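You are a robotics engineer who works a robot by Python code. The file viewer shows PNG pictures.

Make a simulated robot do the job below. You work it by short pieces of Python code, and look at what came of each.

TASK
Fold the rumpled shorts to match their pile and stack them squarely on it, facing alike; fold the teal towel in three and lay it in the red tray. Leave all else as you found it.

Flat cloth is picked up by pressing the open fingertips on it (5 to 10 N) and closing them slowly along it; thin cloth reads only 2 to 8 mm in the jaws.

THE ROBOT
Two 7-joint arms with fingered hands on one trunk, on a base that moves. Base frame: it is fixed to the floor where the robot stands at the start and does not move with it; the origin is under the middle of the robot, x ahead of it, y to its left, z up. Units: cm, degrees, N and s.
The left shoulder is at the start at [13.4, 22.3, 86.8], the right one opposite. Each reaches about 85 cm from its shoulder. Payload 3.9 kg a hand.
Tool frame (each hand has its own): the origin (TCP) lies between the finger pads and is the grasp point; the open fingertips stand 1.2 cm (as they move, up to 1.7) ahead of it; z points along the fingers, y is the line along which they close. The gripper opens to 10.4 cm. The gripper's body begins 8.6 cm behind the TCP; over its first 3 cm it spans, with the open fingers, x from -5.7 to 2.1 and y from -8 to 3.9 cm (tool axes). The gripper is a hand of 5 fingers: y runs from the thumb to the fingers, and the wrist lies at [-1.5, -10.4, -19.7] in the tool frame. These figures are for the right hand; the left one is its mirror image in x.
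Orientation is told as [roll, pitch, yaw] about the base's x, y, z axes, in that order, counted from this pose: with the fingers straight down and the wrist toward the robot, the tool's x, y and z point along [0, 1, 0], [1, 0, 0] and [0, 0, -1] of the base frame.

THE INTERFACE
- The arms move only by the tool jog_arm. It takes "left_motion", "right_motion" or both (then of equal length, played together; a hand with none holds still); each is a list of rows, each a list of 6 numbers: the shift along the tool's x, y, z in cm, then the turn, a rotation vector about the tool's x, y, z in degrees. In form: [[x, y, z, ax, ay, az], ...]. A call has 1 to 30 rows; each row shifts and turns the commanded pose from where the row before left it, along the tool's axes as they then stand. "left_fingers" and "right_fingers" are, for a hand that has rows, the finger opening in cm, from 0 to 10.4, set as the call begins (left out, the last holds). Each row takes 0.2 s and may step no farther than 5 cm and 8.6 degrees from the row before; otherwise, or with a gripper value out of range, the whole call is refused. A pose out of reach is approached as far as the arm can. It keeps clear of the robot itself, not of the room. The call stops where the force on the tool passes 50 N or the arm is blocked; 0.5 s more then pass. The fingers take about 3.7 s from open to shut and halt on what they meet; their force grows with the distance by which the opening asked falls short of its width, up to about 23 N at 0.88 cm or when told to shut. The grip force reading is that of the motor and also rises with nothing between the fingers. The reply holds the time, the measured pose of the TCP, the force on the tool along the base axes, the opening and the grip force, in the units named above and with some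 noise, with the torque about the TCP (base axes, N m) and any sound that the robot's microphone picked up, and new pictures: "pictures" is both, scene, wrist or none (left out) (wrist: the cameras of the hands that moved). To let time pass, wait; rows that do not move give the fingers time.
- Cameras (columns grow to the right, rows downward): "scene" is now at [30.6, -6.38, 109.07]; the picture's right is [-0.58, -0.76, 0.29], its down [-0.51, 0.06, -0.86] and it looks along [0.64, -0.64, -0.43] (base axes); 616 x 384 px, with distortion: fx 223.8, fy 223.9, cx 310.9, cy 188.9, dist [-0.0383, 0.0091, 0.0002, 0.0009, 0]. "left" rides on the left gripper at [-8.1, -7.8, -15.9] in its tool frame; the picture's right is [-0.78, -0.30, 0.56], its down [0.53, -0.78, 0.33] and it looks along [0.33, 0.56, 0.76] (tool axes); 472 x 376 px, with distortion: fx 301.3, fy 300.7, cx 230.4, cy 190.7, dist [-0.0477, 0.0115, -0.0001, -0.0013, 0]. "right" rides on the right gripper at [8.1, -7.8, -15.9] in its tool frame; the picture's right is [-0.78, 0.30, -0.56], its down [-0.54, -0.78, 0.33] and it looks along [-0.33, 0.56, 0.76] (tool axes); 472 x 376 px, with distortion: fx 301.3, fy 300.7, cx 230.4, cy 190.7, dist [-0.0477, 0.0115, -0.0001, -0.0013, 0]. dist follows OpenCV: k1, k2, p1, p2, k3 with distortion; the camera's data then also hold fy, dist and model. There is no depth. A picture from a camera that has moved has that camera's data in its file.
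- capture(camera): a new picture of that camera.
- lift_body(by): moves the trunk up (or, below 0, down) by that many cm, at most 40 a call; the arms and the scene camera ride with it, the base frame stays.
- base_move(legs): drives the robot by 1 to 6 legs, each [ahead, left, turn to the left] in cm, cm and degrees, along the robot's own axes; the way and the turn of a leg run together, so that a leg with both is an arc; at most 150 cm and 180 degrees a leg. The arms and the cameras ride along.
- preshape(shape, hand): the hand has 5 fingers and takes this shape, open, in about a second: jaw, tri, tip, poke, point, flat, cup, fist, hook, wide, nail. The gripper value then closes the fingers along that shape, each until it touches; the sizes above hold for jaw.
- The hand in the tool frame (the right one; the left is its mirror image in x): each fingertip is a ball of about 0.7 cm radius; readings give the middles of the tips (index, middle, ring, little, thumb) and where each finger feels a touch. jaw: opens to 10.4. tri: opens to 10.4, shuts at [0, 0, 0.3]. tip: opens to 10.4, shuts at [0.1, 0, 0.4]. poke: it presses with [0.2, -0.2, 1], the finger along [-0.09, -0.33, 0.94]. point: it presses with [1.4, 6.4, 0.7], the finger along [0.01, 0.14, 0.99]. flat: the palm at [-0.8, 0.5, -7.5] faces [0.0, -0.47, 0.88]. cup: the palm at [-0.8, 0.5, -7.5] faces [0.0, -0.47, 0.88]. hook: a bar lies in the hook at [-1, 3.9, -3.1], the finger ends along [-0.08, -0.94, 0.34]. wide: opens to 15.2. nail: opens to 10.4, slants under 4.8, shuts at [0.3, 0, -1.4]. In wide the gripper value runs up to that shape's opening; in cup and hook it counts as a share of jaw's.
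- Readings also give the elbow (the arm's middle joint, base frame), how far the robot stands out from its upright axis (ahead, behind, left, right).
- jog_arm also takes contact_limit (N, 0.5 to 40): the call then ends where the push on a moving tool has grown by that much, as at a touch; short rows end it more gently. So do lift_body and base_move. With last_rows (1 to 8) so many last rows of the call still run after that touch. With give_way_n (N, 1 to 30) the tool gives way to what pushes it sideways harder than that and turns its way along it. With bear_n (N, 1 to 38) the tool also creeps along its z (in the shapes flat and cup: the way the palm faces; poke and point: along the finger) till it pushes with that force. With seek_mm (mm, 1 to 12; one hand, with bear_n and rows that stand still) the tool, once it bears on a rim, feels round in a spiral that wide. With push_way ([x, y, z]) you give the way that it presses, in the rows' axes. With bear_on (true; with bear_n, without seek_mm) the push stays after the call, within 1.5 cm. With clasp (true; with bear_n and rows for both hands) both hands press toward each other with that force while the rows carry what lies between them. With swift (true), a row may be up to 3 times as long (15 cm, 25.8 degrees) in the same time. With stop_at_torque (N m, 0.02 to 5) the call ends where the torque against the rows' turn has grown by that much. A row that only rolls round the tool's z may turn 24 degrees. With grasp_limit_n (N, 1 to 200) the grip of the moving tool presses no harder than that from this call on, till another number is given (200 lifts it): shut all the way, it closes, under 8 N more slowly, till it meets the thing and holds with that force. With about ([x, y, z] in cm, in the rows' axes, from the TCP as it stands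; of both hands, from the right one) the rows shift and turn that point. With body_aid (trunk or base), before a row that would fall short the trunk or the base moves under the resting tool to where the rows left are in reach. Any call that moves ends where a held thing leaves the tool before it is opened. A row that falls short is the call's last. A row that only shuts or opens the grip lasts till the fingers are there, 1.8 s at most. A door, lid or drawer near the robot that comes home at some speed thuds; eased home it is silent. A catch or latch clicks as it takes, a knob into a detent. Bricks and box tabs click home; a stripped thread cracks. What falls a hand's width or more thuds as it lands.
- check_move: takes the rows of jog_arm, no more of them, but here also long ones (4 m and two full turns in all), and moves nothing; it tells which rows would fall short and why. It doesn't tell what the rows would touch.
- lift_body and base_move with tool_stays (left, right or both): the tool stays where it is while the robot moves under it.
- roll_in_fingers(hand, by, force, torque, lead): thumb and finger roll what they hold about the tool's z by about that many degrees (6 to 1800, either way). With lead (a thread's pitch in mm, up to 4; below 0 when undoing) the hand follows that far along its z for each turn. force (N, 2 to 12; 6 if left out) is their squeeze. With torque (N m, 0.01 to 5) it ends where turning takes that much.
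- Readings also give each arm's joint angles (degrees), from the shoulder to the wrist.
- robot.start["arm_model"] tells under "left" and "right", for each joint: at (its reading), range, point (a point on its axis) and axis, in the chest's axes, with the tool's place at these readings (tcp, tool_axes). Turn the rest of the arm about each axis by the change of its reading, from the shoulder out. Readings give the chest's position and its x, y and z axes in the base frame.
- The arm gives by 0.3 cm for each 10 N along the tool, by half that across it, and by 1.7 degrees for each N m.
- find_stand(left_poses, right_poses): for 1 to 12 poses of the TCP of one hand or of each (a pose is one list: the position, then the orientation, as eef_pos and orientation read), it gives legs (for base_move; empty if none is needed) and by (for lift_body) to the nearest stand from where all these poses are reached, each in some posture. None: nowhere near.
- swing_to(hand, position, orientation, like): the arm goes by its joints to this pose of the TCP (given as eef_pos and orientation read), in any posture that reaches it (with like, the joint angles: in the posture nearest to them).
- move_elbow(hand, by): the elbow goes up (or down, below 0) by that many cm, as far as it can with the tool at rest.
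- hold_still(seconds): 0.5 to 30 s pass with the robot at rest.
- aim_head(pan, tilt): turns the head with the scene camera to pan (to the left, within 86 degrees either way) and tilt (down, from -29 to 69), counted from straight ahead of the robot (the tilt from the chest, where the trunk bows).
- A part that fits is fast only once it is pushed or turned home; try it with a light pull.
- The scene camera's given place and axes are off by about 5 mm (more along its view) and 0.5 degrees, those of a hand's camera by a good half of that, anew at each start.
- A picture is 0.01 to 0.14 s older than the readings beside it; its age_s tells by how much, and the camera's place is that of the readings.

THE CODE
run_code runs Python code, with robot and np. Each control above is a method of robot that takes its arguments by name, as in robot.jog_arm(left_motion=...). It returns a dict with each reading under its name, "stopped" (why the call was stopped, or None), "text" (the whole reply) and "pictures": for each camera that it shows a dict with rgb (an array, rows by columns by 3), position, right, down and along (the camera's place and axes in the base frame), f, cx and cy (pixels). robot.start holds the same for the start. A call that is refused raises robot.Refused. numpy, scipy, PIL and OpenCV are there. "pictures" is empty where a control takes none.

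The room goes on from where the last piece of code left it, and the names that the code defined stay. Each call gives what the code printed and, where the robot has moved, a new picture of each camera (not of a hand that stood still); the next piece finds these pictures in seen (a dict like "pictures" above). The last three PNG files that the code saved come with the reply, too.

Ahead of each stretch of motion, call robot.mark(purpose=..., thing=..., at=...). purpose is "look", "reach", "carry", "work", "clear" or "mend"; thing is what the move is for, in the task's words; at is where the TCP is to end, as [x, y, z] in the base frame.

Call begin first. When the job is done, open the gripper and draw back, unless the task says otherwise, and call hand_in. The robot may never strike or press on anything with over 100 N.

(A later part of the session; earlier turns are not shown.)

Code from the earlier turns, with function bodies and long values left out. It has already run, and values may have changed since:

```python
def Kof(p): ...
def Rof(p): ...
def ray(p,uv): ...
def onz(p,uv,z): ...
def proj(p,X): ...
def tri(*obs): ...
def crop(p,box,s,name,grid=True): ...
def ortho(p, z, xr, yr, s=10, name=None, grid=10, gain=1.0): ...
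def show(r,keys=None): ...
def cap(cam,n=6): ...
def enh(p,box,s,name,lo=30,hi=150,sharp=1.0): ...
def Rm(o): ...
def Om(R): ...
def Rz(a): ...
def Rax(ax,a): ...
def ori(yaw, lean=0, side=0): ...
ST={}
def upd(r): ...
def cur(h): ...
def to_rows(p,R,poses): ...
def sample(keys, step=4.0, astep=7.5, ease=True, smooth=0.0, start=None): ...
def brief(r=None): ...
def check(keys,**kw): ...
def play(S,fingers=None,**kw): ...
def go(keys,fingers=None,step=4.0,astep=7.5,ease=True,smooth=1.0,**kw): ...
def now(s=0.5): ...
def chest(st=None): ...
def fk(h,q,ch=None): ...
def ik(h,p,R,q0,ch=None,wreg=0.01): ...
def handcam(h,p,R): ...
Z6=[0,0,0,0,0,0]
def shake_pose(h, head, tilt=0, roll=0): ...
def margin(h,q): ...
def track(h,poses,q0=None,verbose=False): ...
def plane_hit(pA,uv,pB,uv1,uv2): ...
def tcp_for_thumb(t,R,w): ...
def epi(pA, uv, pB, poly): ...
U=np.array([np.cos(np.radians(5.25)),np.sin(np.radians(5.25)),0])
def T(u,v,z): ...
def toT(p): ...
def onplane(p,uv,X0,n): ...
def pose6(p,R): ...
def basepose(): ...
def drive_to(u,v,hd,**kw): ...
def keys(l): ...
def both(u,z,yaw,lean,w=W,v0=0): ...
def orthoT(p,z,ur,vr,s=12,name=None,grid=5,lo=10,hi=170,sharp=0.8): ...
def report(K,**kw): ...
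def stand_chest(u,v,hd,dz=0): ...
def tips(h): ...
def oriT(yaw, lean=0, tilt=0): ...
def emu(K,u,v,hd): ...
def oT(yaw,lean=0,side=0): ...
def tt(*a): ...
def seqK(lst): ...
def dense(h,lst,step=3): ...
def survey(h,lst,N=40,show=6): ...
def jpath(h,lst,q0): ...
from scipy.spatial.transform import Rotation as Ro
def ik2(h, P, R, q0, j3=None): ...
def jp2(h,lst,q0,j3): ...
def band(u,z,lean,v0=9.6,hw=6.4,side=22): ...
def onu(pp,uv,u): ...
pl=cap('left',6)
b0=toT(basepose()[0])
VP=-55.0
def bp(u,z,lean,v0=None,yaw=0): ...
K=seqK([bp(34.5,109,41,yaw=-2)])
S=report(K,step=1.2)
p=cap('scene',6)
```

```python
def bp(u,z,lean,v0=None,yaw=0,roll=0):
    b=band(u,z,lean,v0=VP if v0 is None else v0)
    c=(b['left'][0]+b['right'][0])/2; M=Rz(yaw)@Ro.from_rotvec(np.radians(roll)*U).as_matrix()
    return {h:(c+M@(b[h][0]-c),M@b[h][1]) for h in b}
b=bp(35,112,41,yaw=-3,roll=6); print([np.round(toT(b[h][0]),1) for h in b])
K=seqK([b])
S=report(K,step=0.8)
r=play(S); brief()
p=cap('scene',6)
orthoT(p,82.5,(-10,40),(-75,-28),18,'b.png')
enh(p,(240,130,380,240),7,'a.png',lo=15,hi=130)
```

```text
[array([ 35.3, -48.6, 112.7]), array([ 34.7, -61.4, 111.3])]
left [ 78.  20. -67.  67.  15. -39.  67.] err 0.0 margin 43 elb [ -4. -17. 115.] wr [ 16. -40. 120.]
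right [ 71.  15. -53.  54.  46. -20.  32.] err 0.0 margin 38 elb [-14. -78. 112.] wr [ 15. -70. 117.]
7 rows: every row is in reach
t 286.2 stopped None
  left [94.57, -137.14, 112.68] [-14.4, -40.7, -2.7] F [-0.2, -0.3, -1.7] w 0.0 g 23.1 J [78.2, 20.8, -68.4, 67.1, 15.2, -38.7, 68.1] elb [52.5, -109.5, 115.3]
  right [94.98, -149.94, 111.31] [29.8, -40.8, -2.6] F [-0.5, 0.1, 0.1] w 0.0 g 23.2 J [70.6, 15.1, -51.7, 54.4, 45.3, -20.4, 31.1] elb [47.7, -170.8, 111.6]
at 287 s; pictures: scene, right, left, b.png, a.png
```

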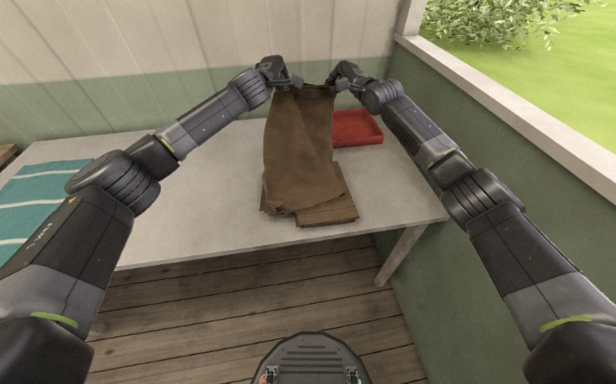

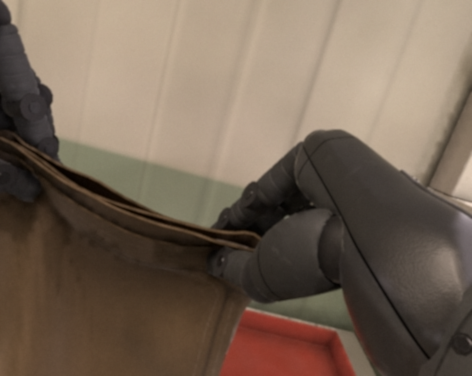

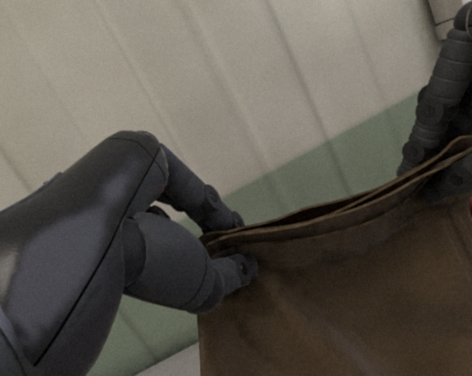

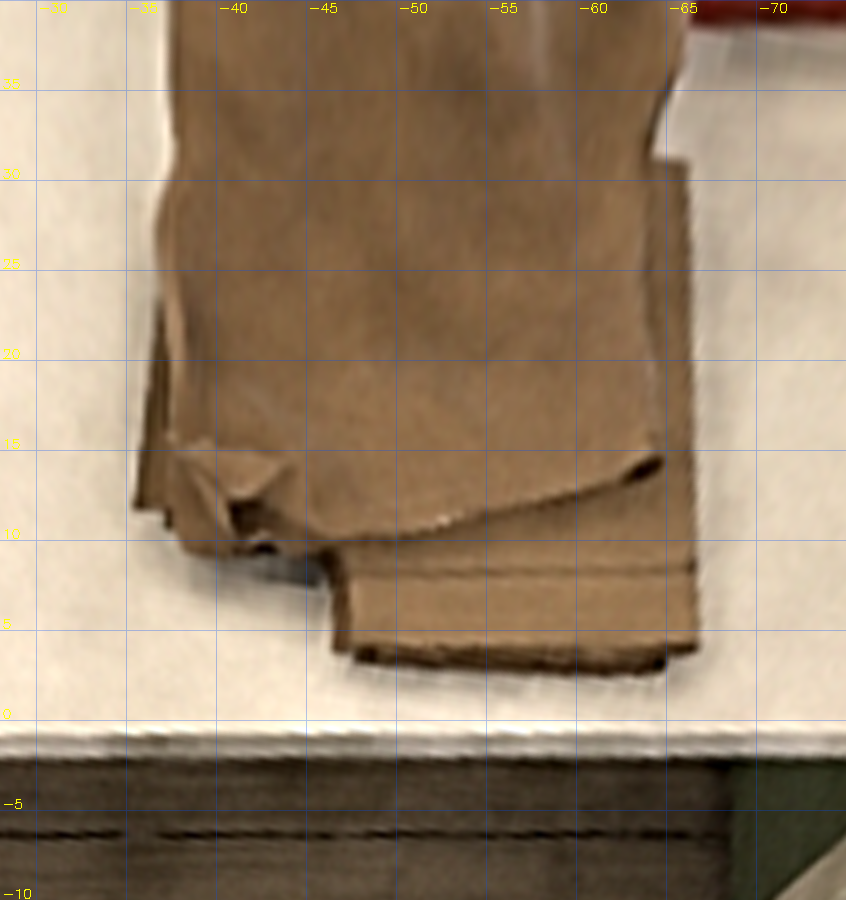

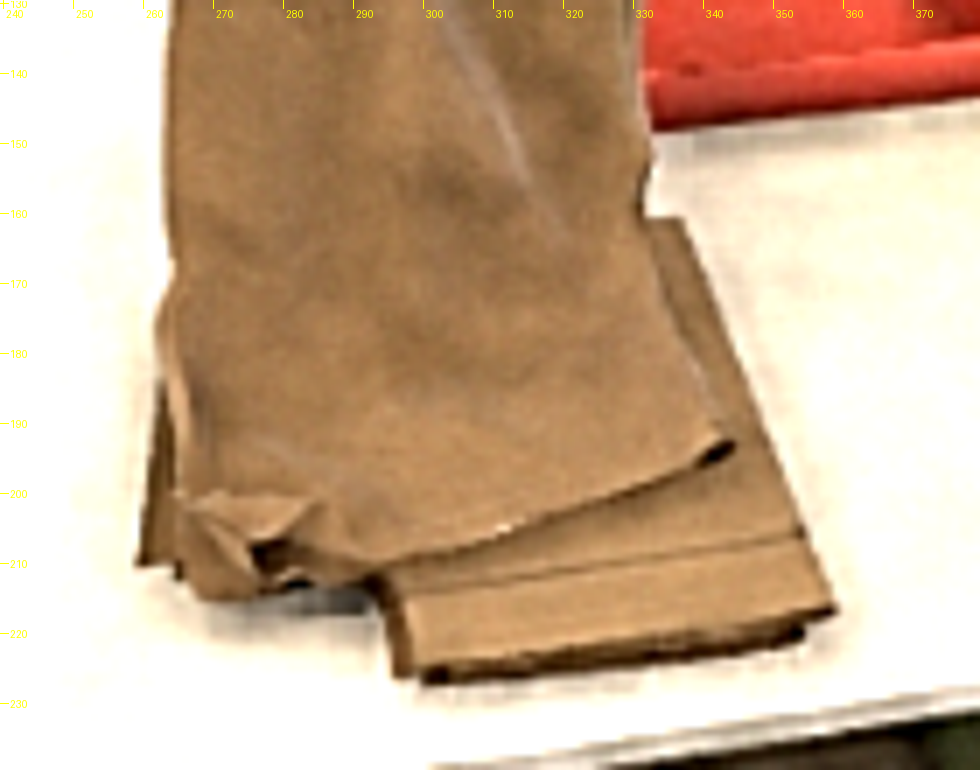

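```python
K=seqK([bp(35,111.7,41,v0=-58.5,yaw=-4,roll=3)])
S=report(K,step=0.8)
r=play(S); brief()
p=cap('scene',6)
orthoT(p,83,(-10,40),(-75,-28),18,'b.png')
enh(p,(240,130,380,240),7,'a.png',lo=15,hi=130)
```

```text
left [ 77.  15. -66.  62.  12. -36.  70.] err 0.0 margin 38 elb [ -4. -20. 114.] wr [ 17. -42. 119.]
right [ 73.  19. -55.  54.  51. -20.  27.] err 0.0 margin 39 elb [-15. -80. 113.] wr [ 14. -73. 117.]
6 rows: every row is in reach
t 288.5 stopped None
  left [94.87, -140.73, 112.01] [-17.7, -40.9, -1.5] F [-0.1, 0.1, -1.1] w 0.0 g 23.2 J [77.8, 16.0, -68.6, 62.6, 12.2, -36.7, 72.0] elb [53.0, -112.2, 115.0]
  right [95.18, -153.36, 111.37] [26.3, -40.5, -1.6] F [-0.7, 0.1, -0.4] w 0.0 g 22.4 J [71.9, 18.4, -53.3, 54.5, 49.2, -21.3, 27.6] elb [47.4, -172.6, 112.4]
at 289 s; pictures: scene, right, left, b.png, a.png
```

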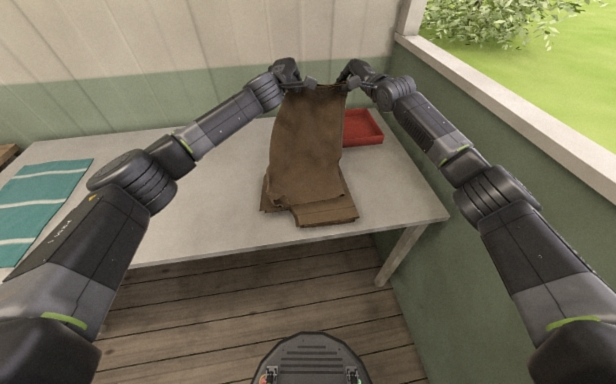

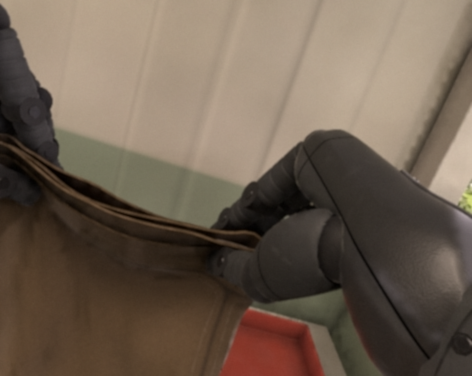

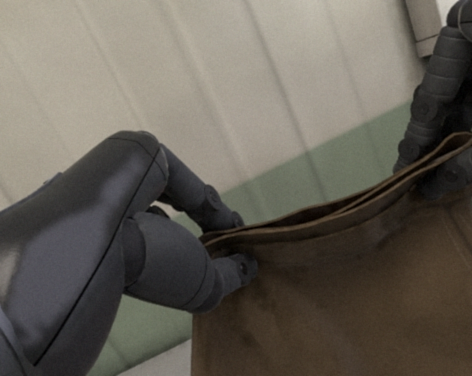

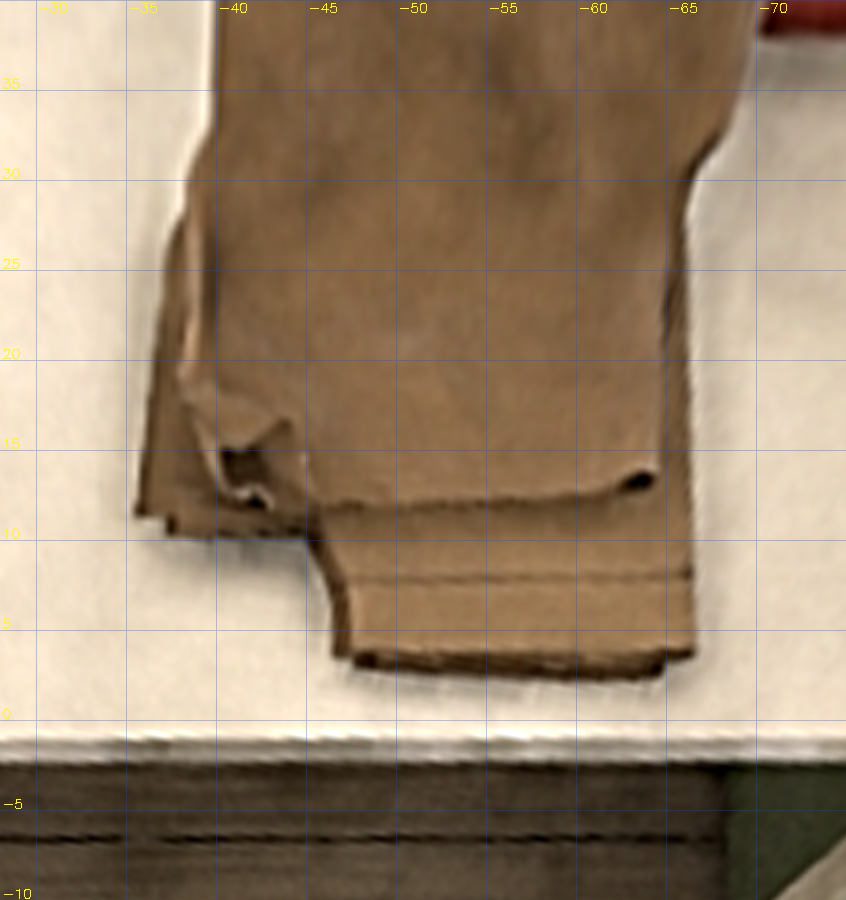

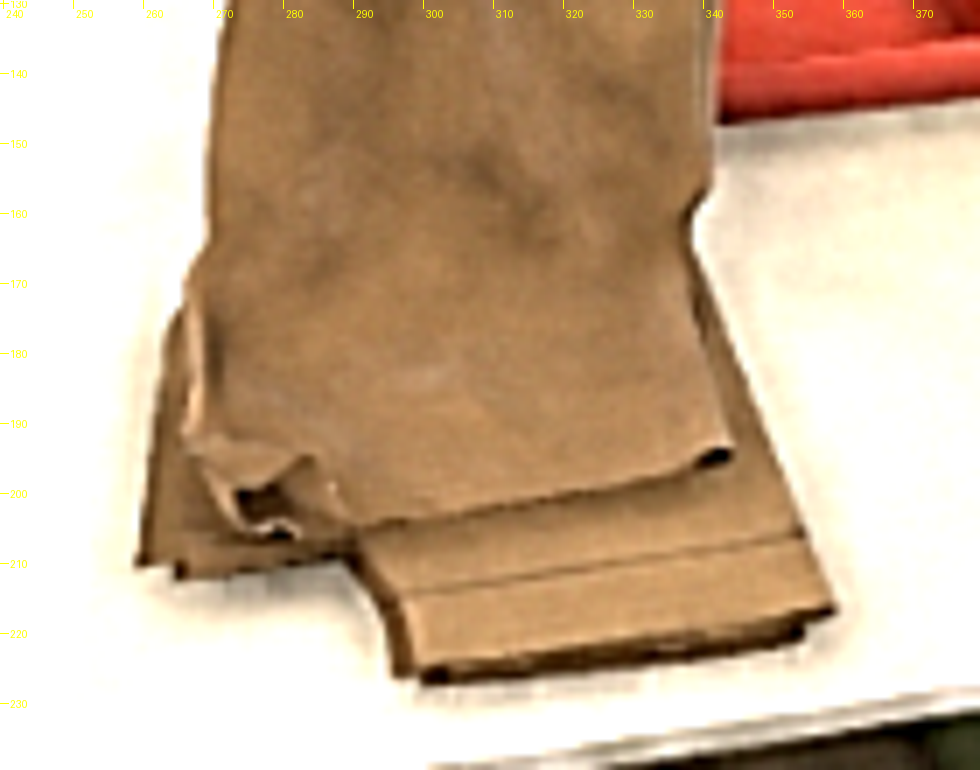

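```python
VP=-56.4
K=seqK([bp(31,107,41,v0=-57.3,yaw=-1,roll=1),bp(22,103,45),bp(13.5,96,50),bp(8.6,89,55)])
S=report(K,step=2.0,smooth=1.0)
robot.mark(purpose='work',thing='shorts',at=list(T(7.6,-62.8,85.3)))
r=play(S); brief()
for h in ['left','right']: print(np.round(toT(cur(h)[0]),1), np.round(toT(np.array(ST[h+'_elbow'])),1))
p=cap('scene',6)
orthoT(p,85,(-10,40),(-75,-28),18,'b.png')
enh(p,(230,130,390,250),6,'a.png',lo=15,hi=130)
```

```text
left [ 23.  24. -66. 100. -66. -56. 107.] err 0.0 margin 38 elb [-22. -13.  93.] wr [-12. -41.  91.]
right [  5.  25. -25.  99.   4.   3.  33.] err 0.0 margin 42 elb [-41. -79.  92.] wr [-12. -72.  91.]
20 rows: every row is in reach
t 294.2 stopped None
  left [68.0, -140.94, 89.01] [-22.3, -55.0, 5.4] F [0.2, 0.0, -0.3] w 0.0 g 23.3 J [30.9, 26.2, -75.9, 100.3, -62.2, -62.8, 111.6] elb [37.6, -105.5, 95.5]
  right [69.28, -153.86, 88.94] [21.3, -54.9, 5.6] F [-0.4, 0.1, 0.3] w 0.0 g 22.7 J [5.6, 24.8, -24.9, 98.3, 3.3, 2.1, 33.2] elb [21.2, -174.8, 91.6]
[  8.6 -49.9  89. ] [-18.4 -11.9  95.5]
[  8.7 -62.9  88.9] [-41.1 -79.4  91.6]
at 296 s; pictures: scene, right, left, b.png, a.png
```

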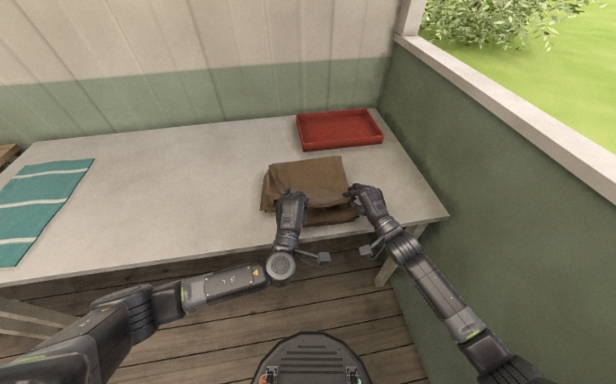

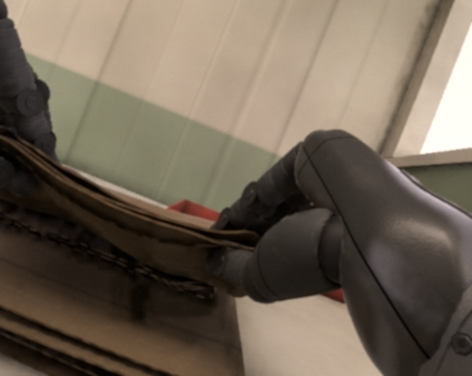

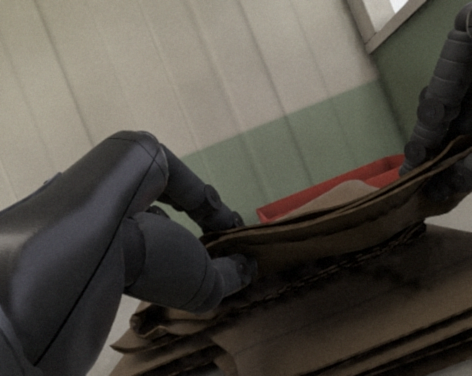

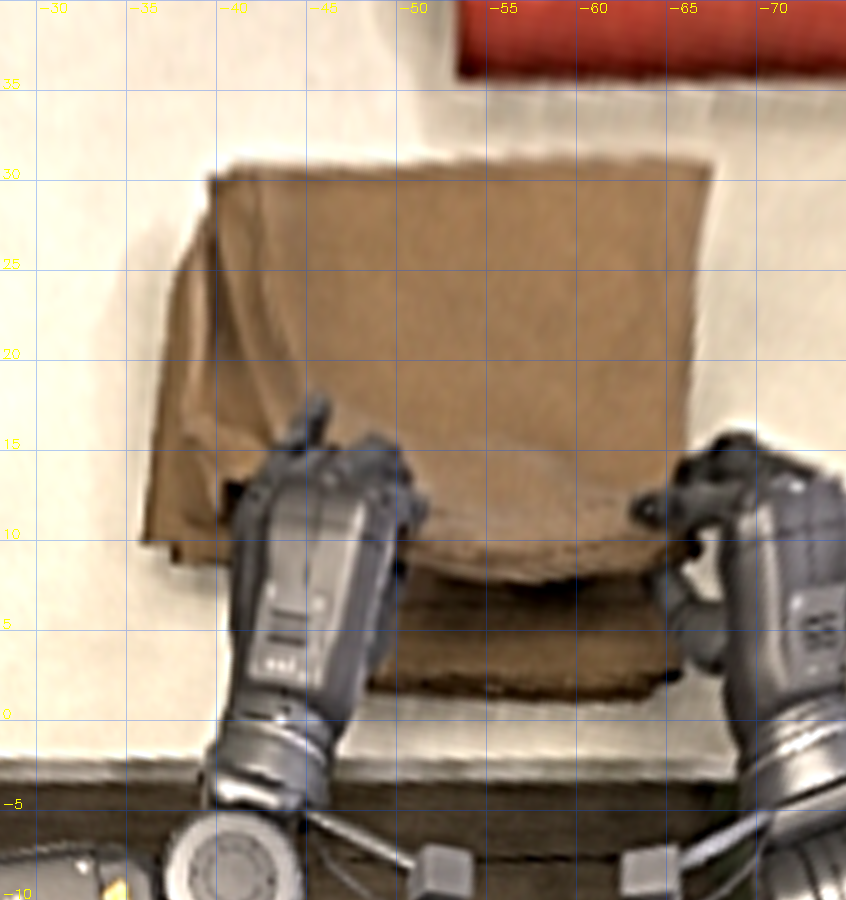

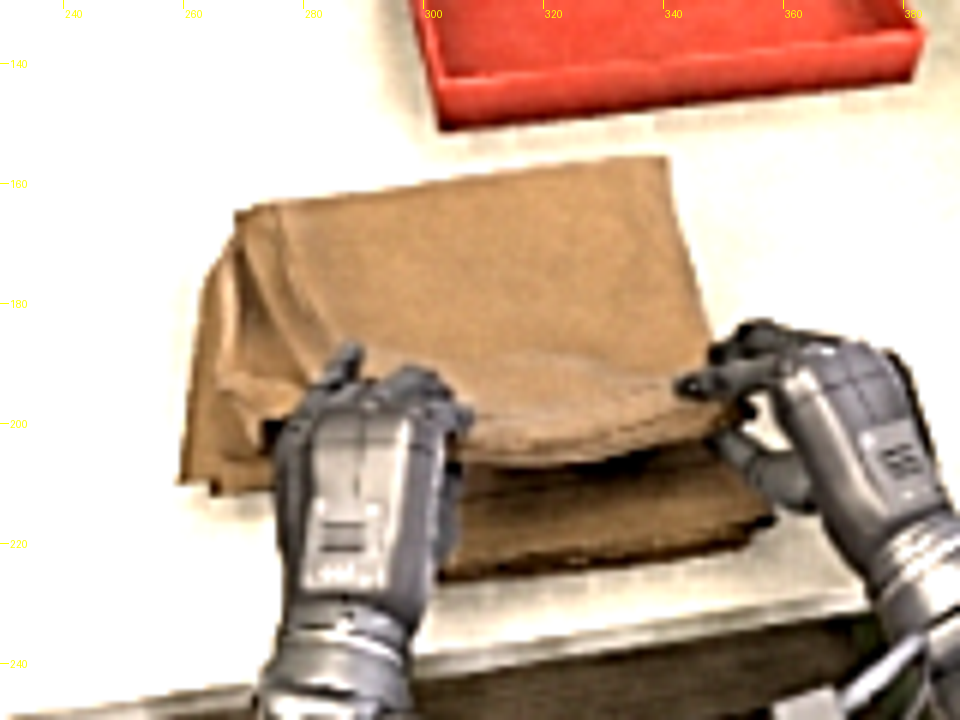

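```python
VP=-56.8
K=seqK([bp(7.6,85.3,58)])
S=report(K,step=1.0)
r=play(S); brief()
robot.mark(purpose='clear',thing='shorts',at=list(T(-1,-66,88)))
r=upd(robot.jog_arm(left_motion=[Z6]*4,right_motion=[Z6]*4,left_fingers=2.8,right_fingers=2.8)); brief()
pl=cap('left',4); enh(pl,(0,100,472,376),2.4,'a.png',lo=10,hi=110)
p=cap('scene',6)
orthoT(p,85,(-10,40),(-75,-28),18,'b.png')
```

```text
left [ 24.  22. -73.  92. -75. -60. 118.] err 0.0 margin 45 elb [-21. -13.  93.] wr [-13. -42.  86.]
right [  3.  23. -24.  91.   3.  14.  31.] err 0.0 margin 46 elb [-42. -78.  91.] wr [-13. -72.  86.]
6 rows: every row is in reach
t 297.2 stopped None
  left [67.02, -141.45, 85.3] [-21.9, -57.9, 5.2] F [0.7, 0.3, 0.5] w 0.0 g 23.0 J [28.1, 23.5, -78.0, 92.3, -71.8, -63.8, 119.2] elb [36.4, -106.9, 94.2]
  right [68.17, -154.24, 85.31] [21.8, -58.1, 5.7] F [0.1, 0.2, 0.4] w 0.0 g 23.1 J [3.1, 22.7, -24.1, 90.9, 2.0, 13.8, 31.1] elb [20.0, -173.6, 91.0]
t 299.2 stopped None
  left [67.04, -141.44, 85.63] [-22.3, -58.2, 5.5] F [1.1, 0.9, 5.2] w 2.79 g 0.1 J [28.2, 23.5, -77.9, 92.5, -71.9, -63.8, 119.1] elb [36.5, -106.9, 94.2]
  right [68.2, -154.26, 85.77] [22.0, -58.6, 5.5] F [0.6, 0.1, 6.2] w 3.05 g 0.1 J [3.2, 22.8, -24.0, 91.2, 2.1, 14.0, 31.1] elb [20.0, -173.7, 91.0]
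Traceback (most recent call last):
  File "code128", line 7, in <module>
    pl=cap('left',4); enh(pl,(0,100,472,376),2.4,'a.png',lo=10,hi=110)
                      ~~~^^^^^^^^^^^^^^^^^^^^^^^^^^^^^^^^^^^^^^^^^^^^^
  File "code8", line 11, in enh
    if name: crop(q,box,s,name)
             ~~~~^^^^^^^^^^^^^^
  File "code2", line 30, in crop
    im=Image.fromarray(p['rgb']).crop(box).resize(((x1-x0)*s,(y1-y0)*s),Image.BICUBIC)
TypeError: 'float' object cannot be interpreted as an integer
at 299 s; pictures: scene, right, left
```

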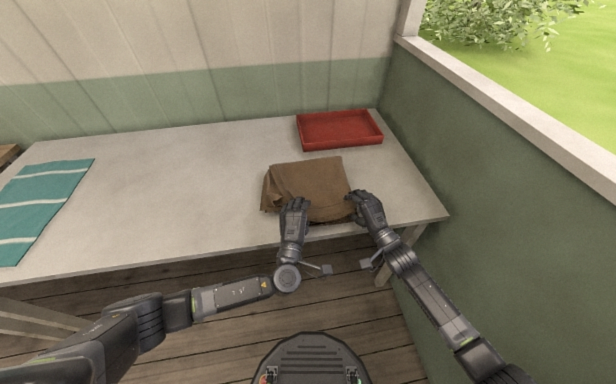

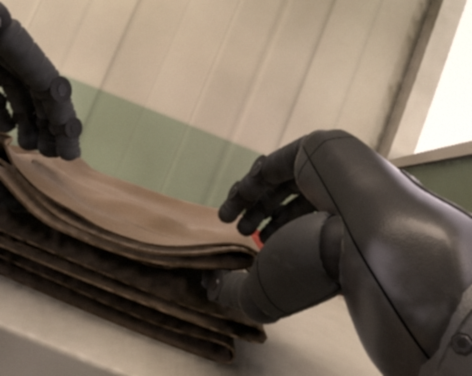

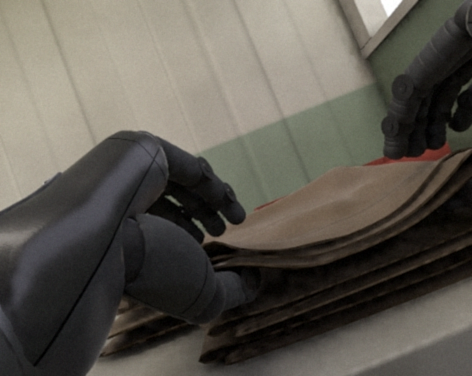

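```python
K=seqK([bp(7.5,86.9,58),bp(2,86.9,58),band(-3,90,55,v0=VP,hw=10)])
S=report(K,step=1.5,smooth=0.5)
r=play(S); brief()
pl=cap('left',6); enh(pl,(0,100,472,376),2,'a.png',lo=10,hi=110)
p=cap('scene',8)
orthoT(p,85,(-10,40),(-75,-28),18,'b.png')
enh(p,(230,130,390,250),6,'c.png',lo=15,hi=130)
```

```text
left [  9.  30. -69. 117. -75. -64. 102.] err 0.0 margin 27 elb [-29.  -8.  92.] wr [-24. -38.  92.]
right [-17.  34. -14. 115.   7.   7.  33.] err 0.0 margin 29 elb [-53. -83.  95.] wr [-23. -76.  92.]
11 rows: every row is in reach
t 302.7 stopped None
  left [56.17, -138.88, 89.73] [-21.4, -55.1, 4.8] F [0.1, 0.2, 0.1] w 2.73 g 0.1 J [19.6, 32.3, -81.3, 117.3, -71.4, -73.3, 105.4] elb [31.8, -102.0, 94.3]
  right [58.02, -158.77, 89.53] [22.4, -55.0, 5.1] F [-0.2, 0.2, 0.2] w 2.93 g 0.0 J [-17.0, 34.0, -13.8, 114.6, 5.9, 7.8, 33.2] elb [10.0, -179.0, 94.7]
at 303 s; pictures: scene, right, left, a.png, b.png, c.png
```

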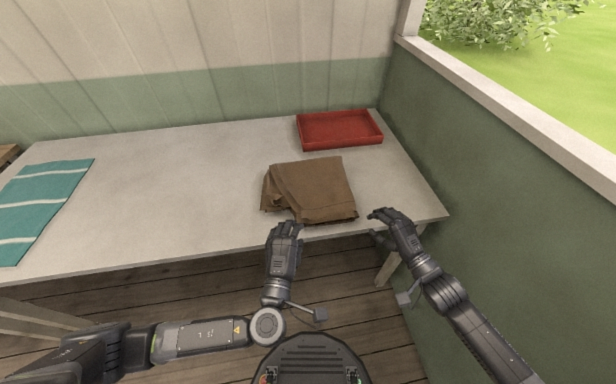

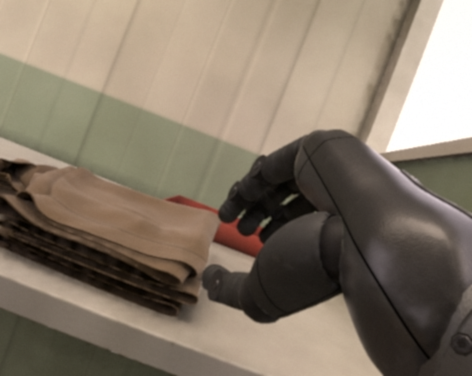

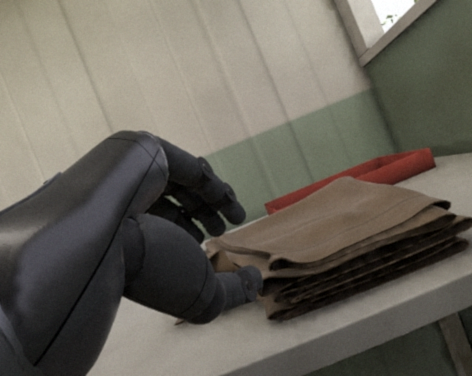

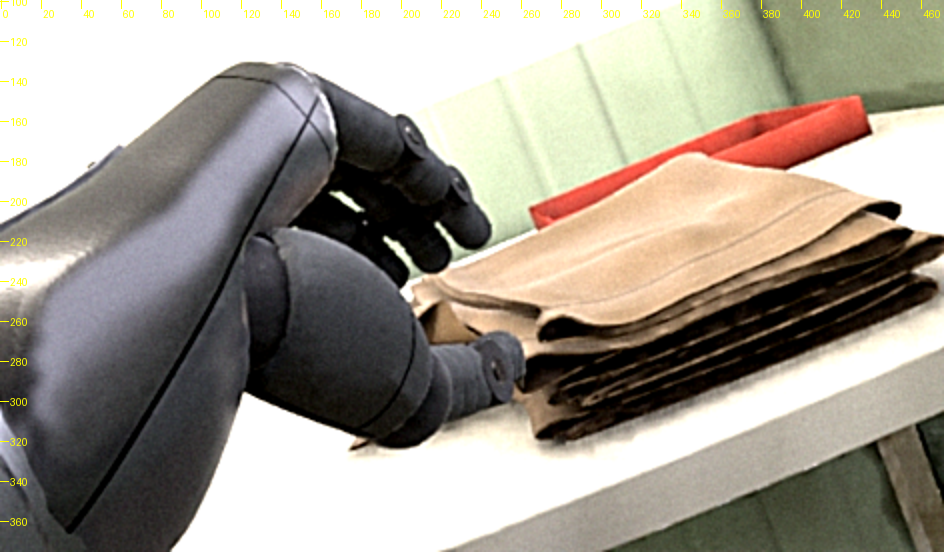

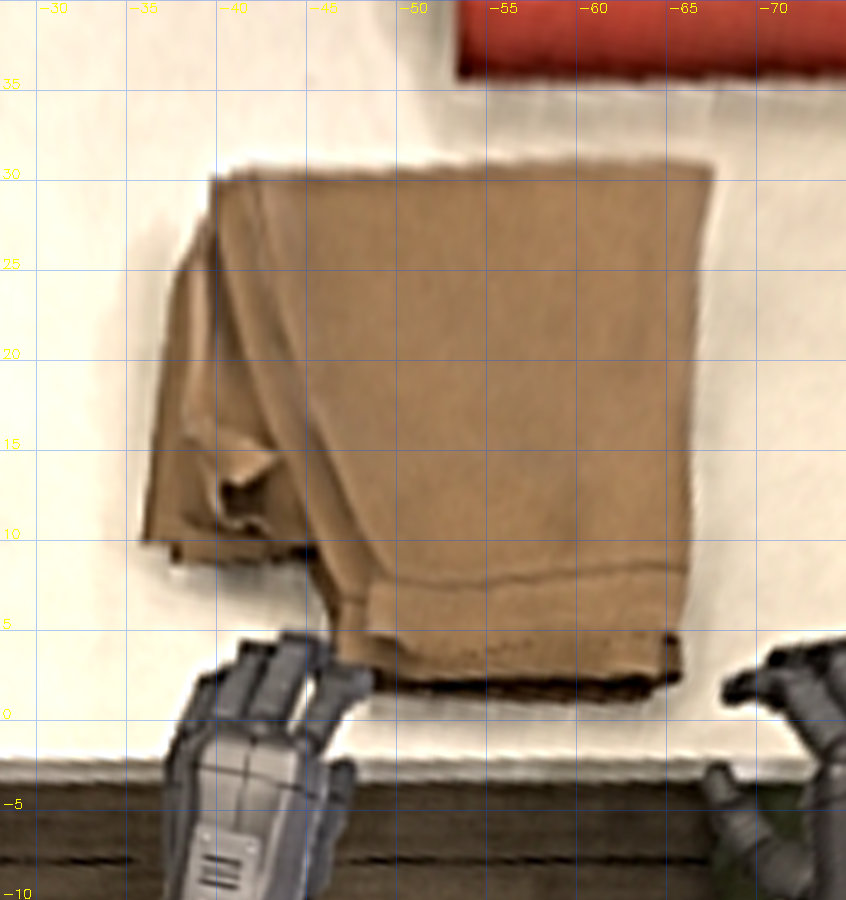

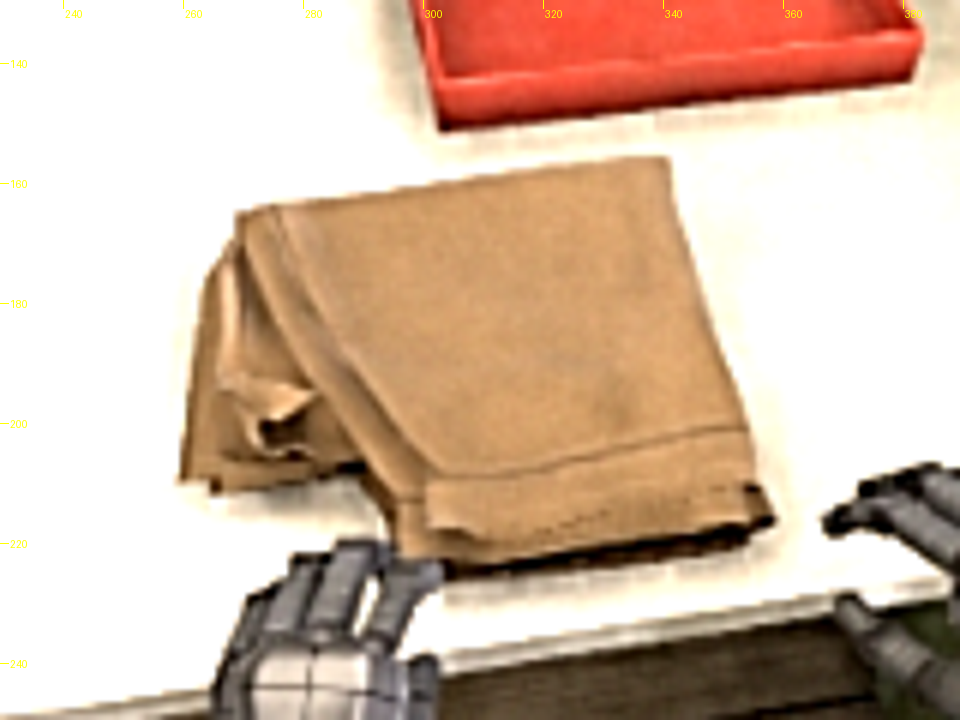

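```python
pr=cap('right',10); enh(pr,(0,130,230,330),4,'a.png',lo=10,hi=130)
p=cap('scene',16); enh(p,(252,160,302,220),16,'b.png',lo=15,hi=120)
```

```text
at 303 s; pictures: a.png, b.png
```

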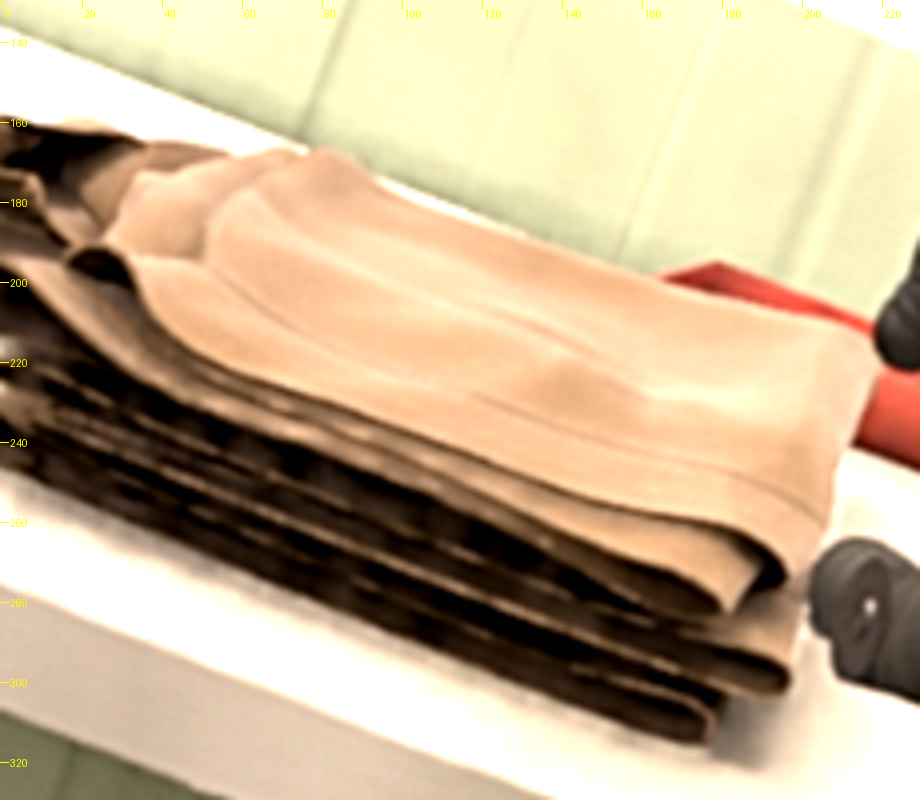

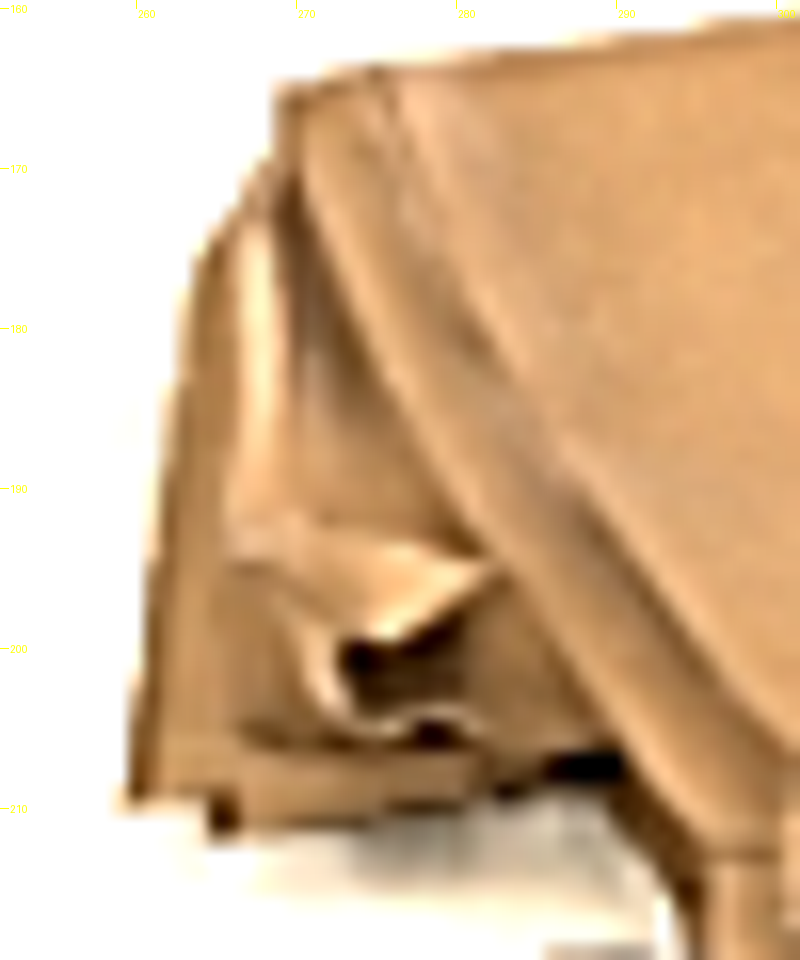

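```python
print(tt((pr,(35,164)),(p,(282,195))))
print(tt((pr,(8,174)),(p,(279,204))))
for z in (83,84,85,86,87):
    print(z,[np.round(toT(np.ravel(onz(p,uv,z))),1).tolist() for uv in [(282,195),(275,199.5),(266,193.5),(274,205),(266,206)]], np.round(proj(pr,np.ravel(onz(p,(282,195),z))),0))
```

```text
(array([ 13. , -43.5,  87.1]), ([0.8, 0.3],))
(array([ 11. , -42.2,  85.3]), ([1.3, 0.4],))
83 [[16.4, -43.3, 83.0], [14.8, -40.8, 83.0], [18.0, -37.9, 83.0], [12.5, -40.4, 83.0], [12.6, -37.8, 83.0]] [[ 39. 195.]]
84 [[15.5, -43.4, 84.0], [14.0, -40.9, 84.0], [17.1, -38.1, 84.0], [11.8, -40.5, 84.0], [11.8, -37.9, 84.0]] [[ 37. 188.]]
85 [[14.7, -43.4, 85.0], [13.2, -41.0, 85.0], [16.2, -38.2, 85.0], [11.0, -40.5, 85.0], [11.0, -38.0, 85.0]] [[ 36. 181.]]
86 [[13.9, -43.4, 86.0], [12.4, -41.1, 86.0], [15.4, -38.3, 86.0], [10.2, -40.6, 86.0], [10.2, -38.1, 86.0]] [[ 35. 173.]]
87 [[13.0, -43.5, 87.0], [11.5, -41.1, 87.0], [14.5, -38.4, 87.0], [9.4, -40.7, 87.0], [9.5, -38.2, 87.0]] [[ 34. 165.]]
at 303 s; pictures: none, as the robot has not moved
```

```python
K={'left':[(T(3,-43,93),oT(0,35,-10)),(T(11.5,-40.8,91.5),oT(0,15,0))]}
S=report(K,step=2.5,smooth=1.0)
robot.mark(purpose='reach',thing='shorts',at=list(T(13,-41.5,86.2)))
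r=play(S,fingers={'left':4.0}); brief()
pl=cap('left',8); enh(pl,(150,130,450,376),3,'a.png',lo=10,hi=120)
```

```text
left [ 37.  24. -50. 111.  -1. -89.  60.] err 0.0 margin 17 elb [-15. -13.  98.] wr [ -4. -39. 108.]
9 rows: every row is in reach
t 305.1 stopped None
  left [70.12, -131.6, 91.4] [-0.4, -14.8, 5.5] F [0.0, -0.3, -0.1] w 3.84 g 0.2 J [42.0, 27.6, -56.3, 110.8, 2.3, -88.4, 66.1] elb [42.5, -104.9, 99.8]
  right [58.09, -158.77, 89.51] [22.4, -54.9, 5.1] F [-0.3, 0.3, 0.4] w 2.93 g 0.1 J [-17.0, 34.0, -13.9, 114.4, 5.9, 7.9, 33.2] elb [10.0, -178.9, 94.8]
at 305 s; pictures: scene, left, a.png
```

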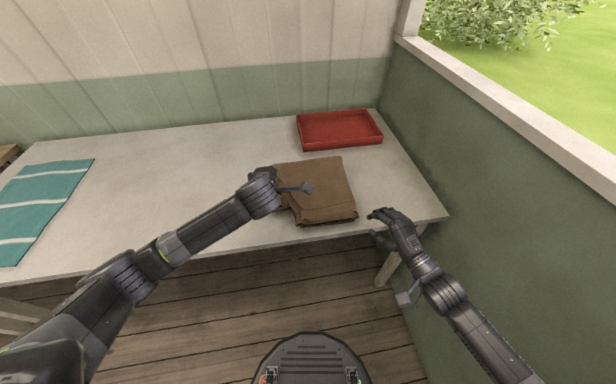

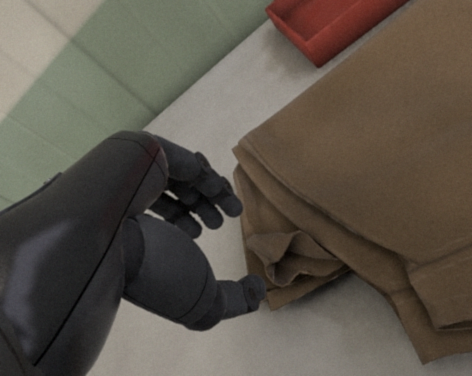

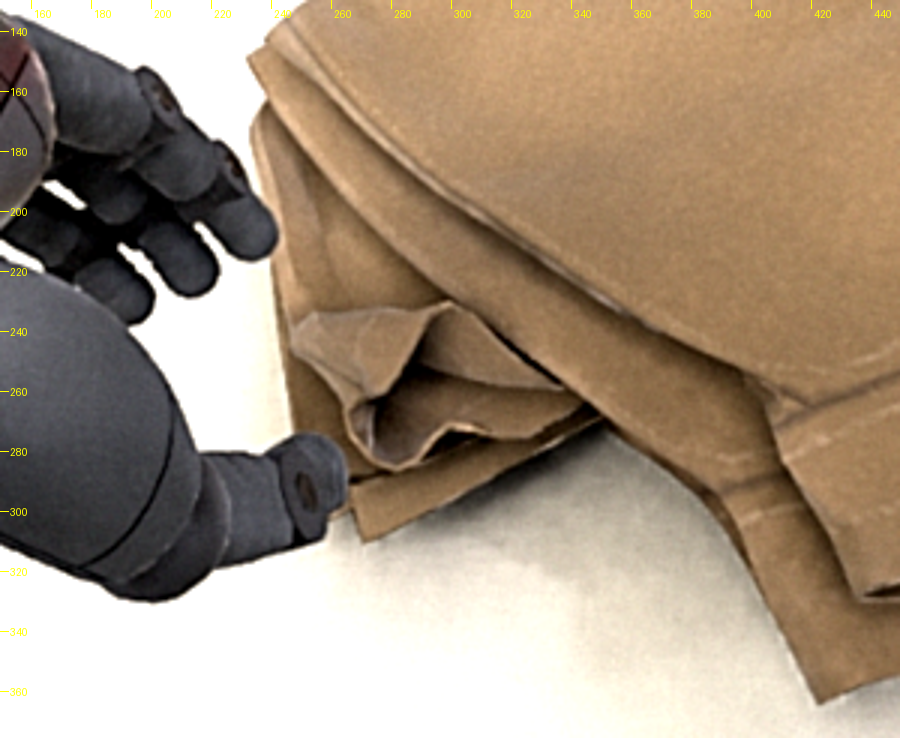

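```python
for a,b in [((298,231),(282,195)),((275,262),(275,199.5)),((246,243),(266,193.5)),((280,285),(274,205)),((300,272),(278.5,204)),((271,310),(265.5,212))]:
    print(a,tt((pl,a),(p,b)))
enh(pl,(235,210,365,310),8,'a.png',lo=10,hi=120)
print([[float(x) for x in np.round(toT(t),1)] for t in tips('left')])
```

```text
(298, 231) (array([ 14.9, -43.4,  84.9]), ([1.4, 0.3],))
(275, 262) (array([ 12.8, -41. ,  85.7]), ([1.9, 0.5],))
(246, 243) (array([ 17.1, -38.1,  84.3]), ([1.8, 0.5],))
(280, 285) (array([ 11.4, -40.4,  84.7]), ([2.1, 0.5],))
(300, 272) (array([ 12.4, -41.9,  83.5]), ([0.9, 0.2],))
(271, 310) (array([ 12. , -37.2,  80.7]), ([1.0, 0.3],))
[[14.3, -41.4, 91.7], [14.3, -39.7, 91.7], [14.3, -38.0, 92.1], [14.1, -36.6, 93.4], [8.9, -40.8, 90.4]]
at 305 s; pictures: a.png
```

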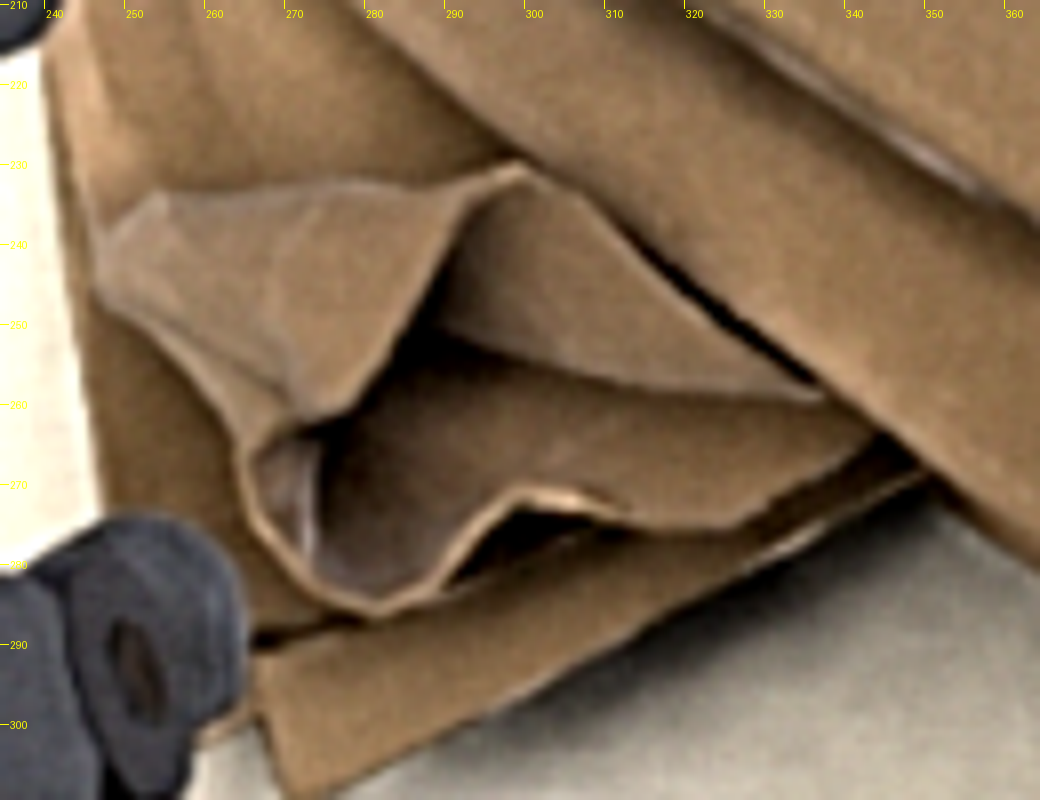

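```python
K={'left':[(T(13.4,-40.6,84.9),oT(0,8,0))]}
S=report(K,step=1.3)
r=play(S,fingers={'left':4.3},contact_limit=3); brief()
print([[float(x) for x in np.round(toT(t),1)] for t in tips('left')])
pl=cap('left',6); enh(pl,(170,150,370,330),5,'a.png',lo=10,hi=120)
```

```text
left [ 41.  26. -58.  98.   7. -80.  65.] err 0.0 margin 27 elb [-14. -12.  99.] wr [  0. -39. 103.]
7 rows: every row is in reach
t 308.9 stopped None
  left [71.83, -131.14, 84.84] [0.0, -8.0, 5.4] F [0.2, -0.3, 0.6] w 4.19 g 0.0 J [40.7, 26.1, -56.7, 99.0, 6.5, -80.2, 64.9] elb [42.2, -105.7, 99.0]
  right [58.1, -158.79, 89.5] [22.5, -54.9, 5.1] F [-0.3, 0.1, 0.3] w 2.93 g 0.0 J [-17.0, 34.0, -13.8, 114.5, 5.9, 7.8, 33.2] elb [10.0, -179.0, 94.8]
[[16.3, -41.1, 84.9], [16.2, -39.4, 84.8], [16.2, -37.7, 85.3], [16.3, -36.2, 86.5], [10.5, -40.6, 84.2]]
at 309 s; pictures: scene, left, a.png
```

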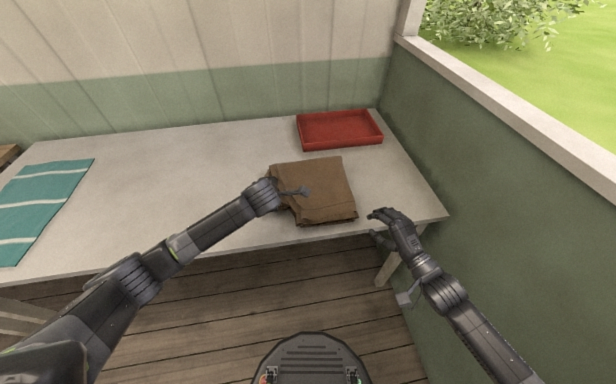

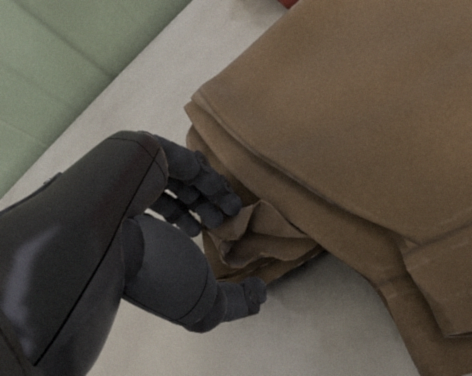

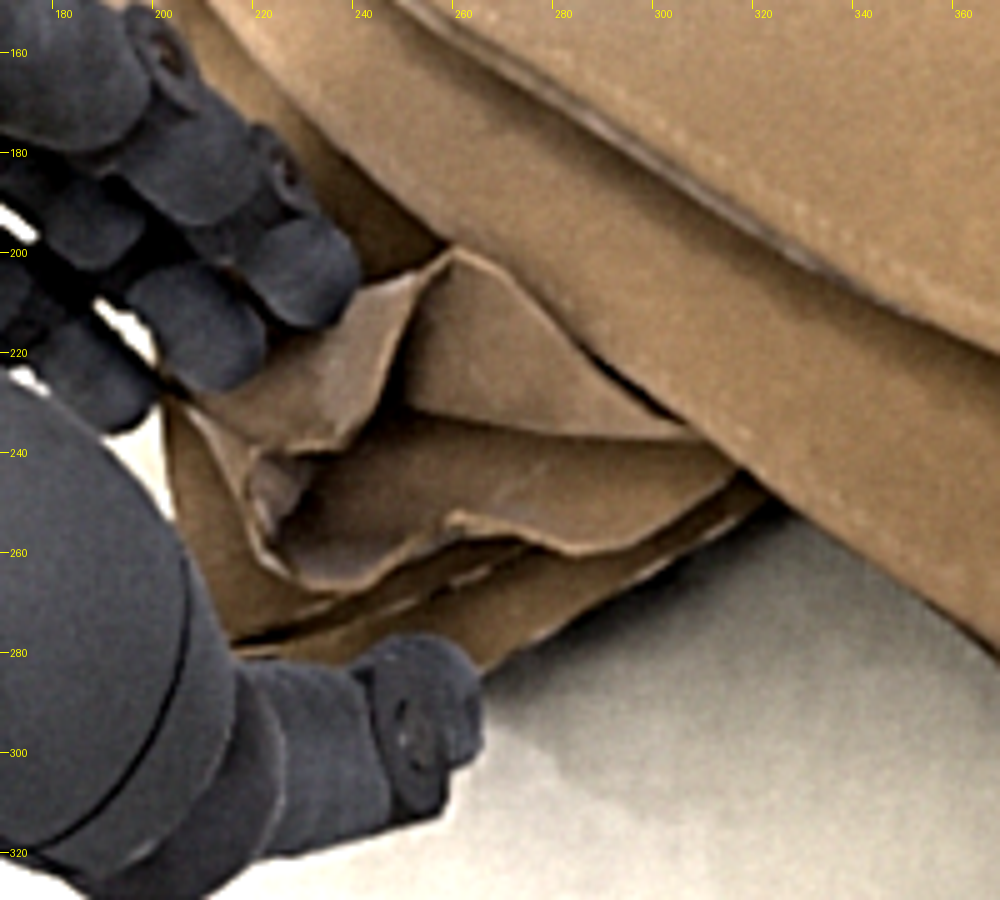

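```python
for a,b in [((261,200),(282,195)),((232,240),(275,199.5)),((236,267),(274,205)),((261,253),(278.5,204))]:
    print(a,tt((pl,a),(p,b)))
print(np.round(proj(pl,cur('left')[0]),0), [np.round(proj(pl,t),0).tolist() for t in tips('left')])
```

```text
(261, 200) (array([ 15.3, -43.4,  84.6]), ([2.8, 0.5],))
(232, 240) (array([ 13.2, -41. ,  85.3]), ([3.6, 0.7],))
(236, 267) (array([ 11.8, -40.4,  84.5]), ([5.5, 1.0],))
(261, 253) (array([ 12.4, -41.8,  83.6]), ([3.0, 0.6],))
[[233. 247.]] [[[230.0, 207.0]], [[211.0, 221.0]], [[190.0, 229.0]], [[163.0, 233.0]], [[251.0, 291.0]]]
at 309 s; pictures: none, as the robot has not moved
```

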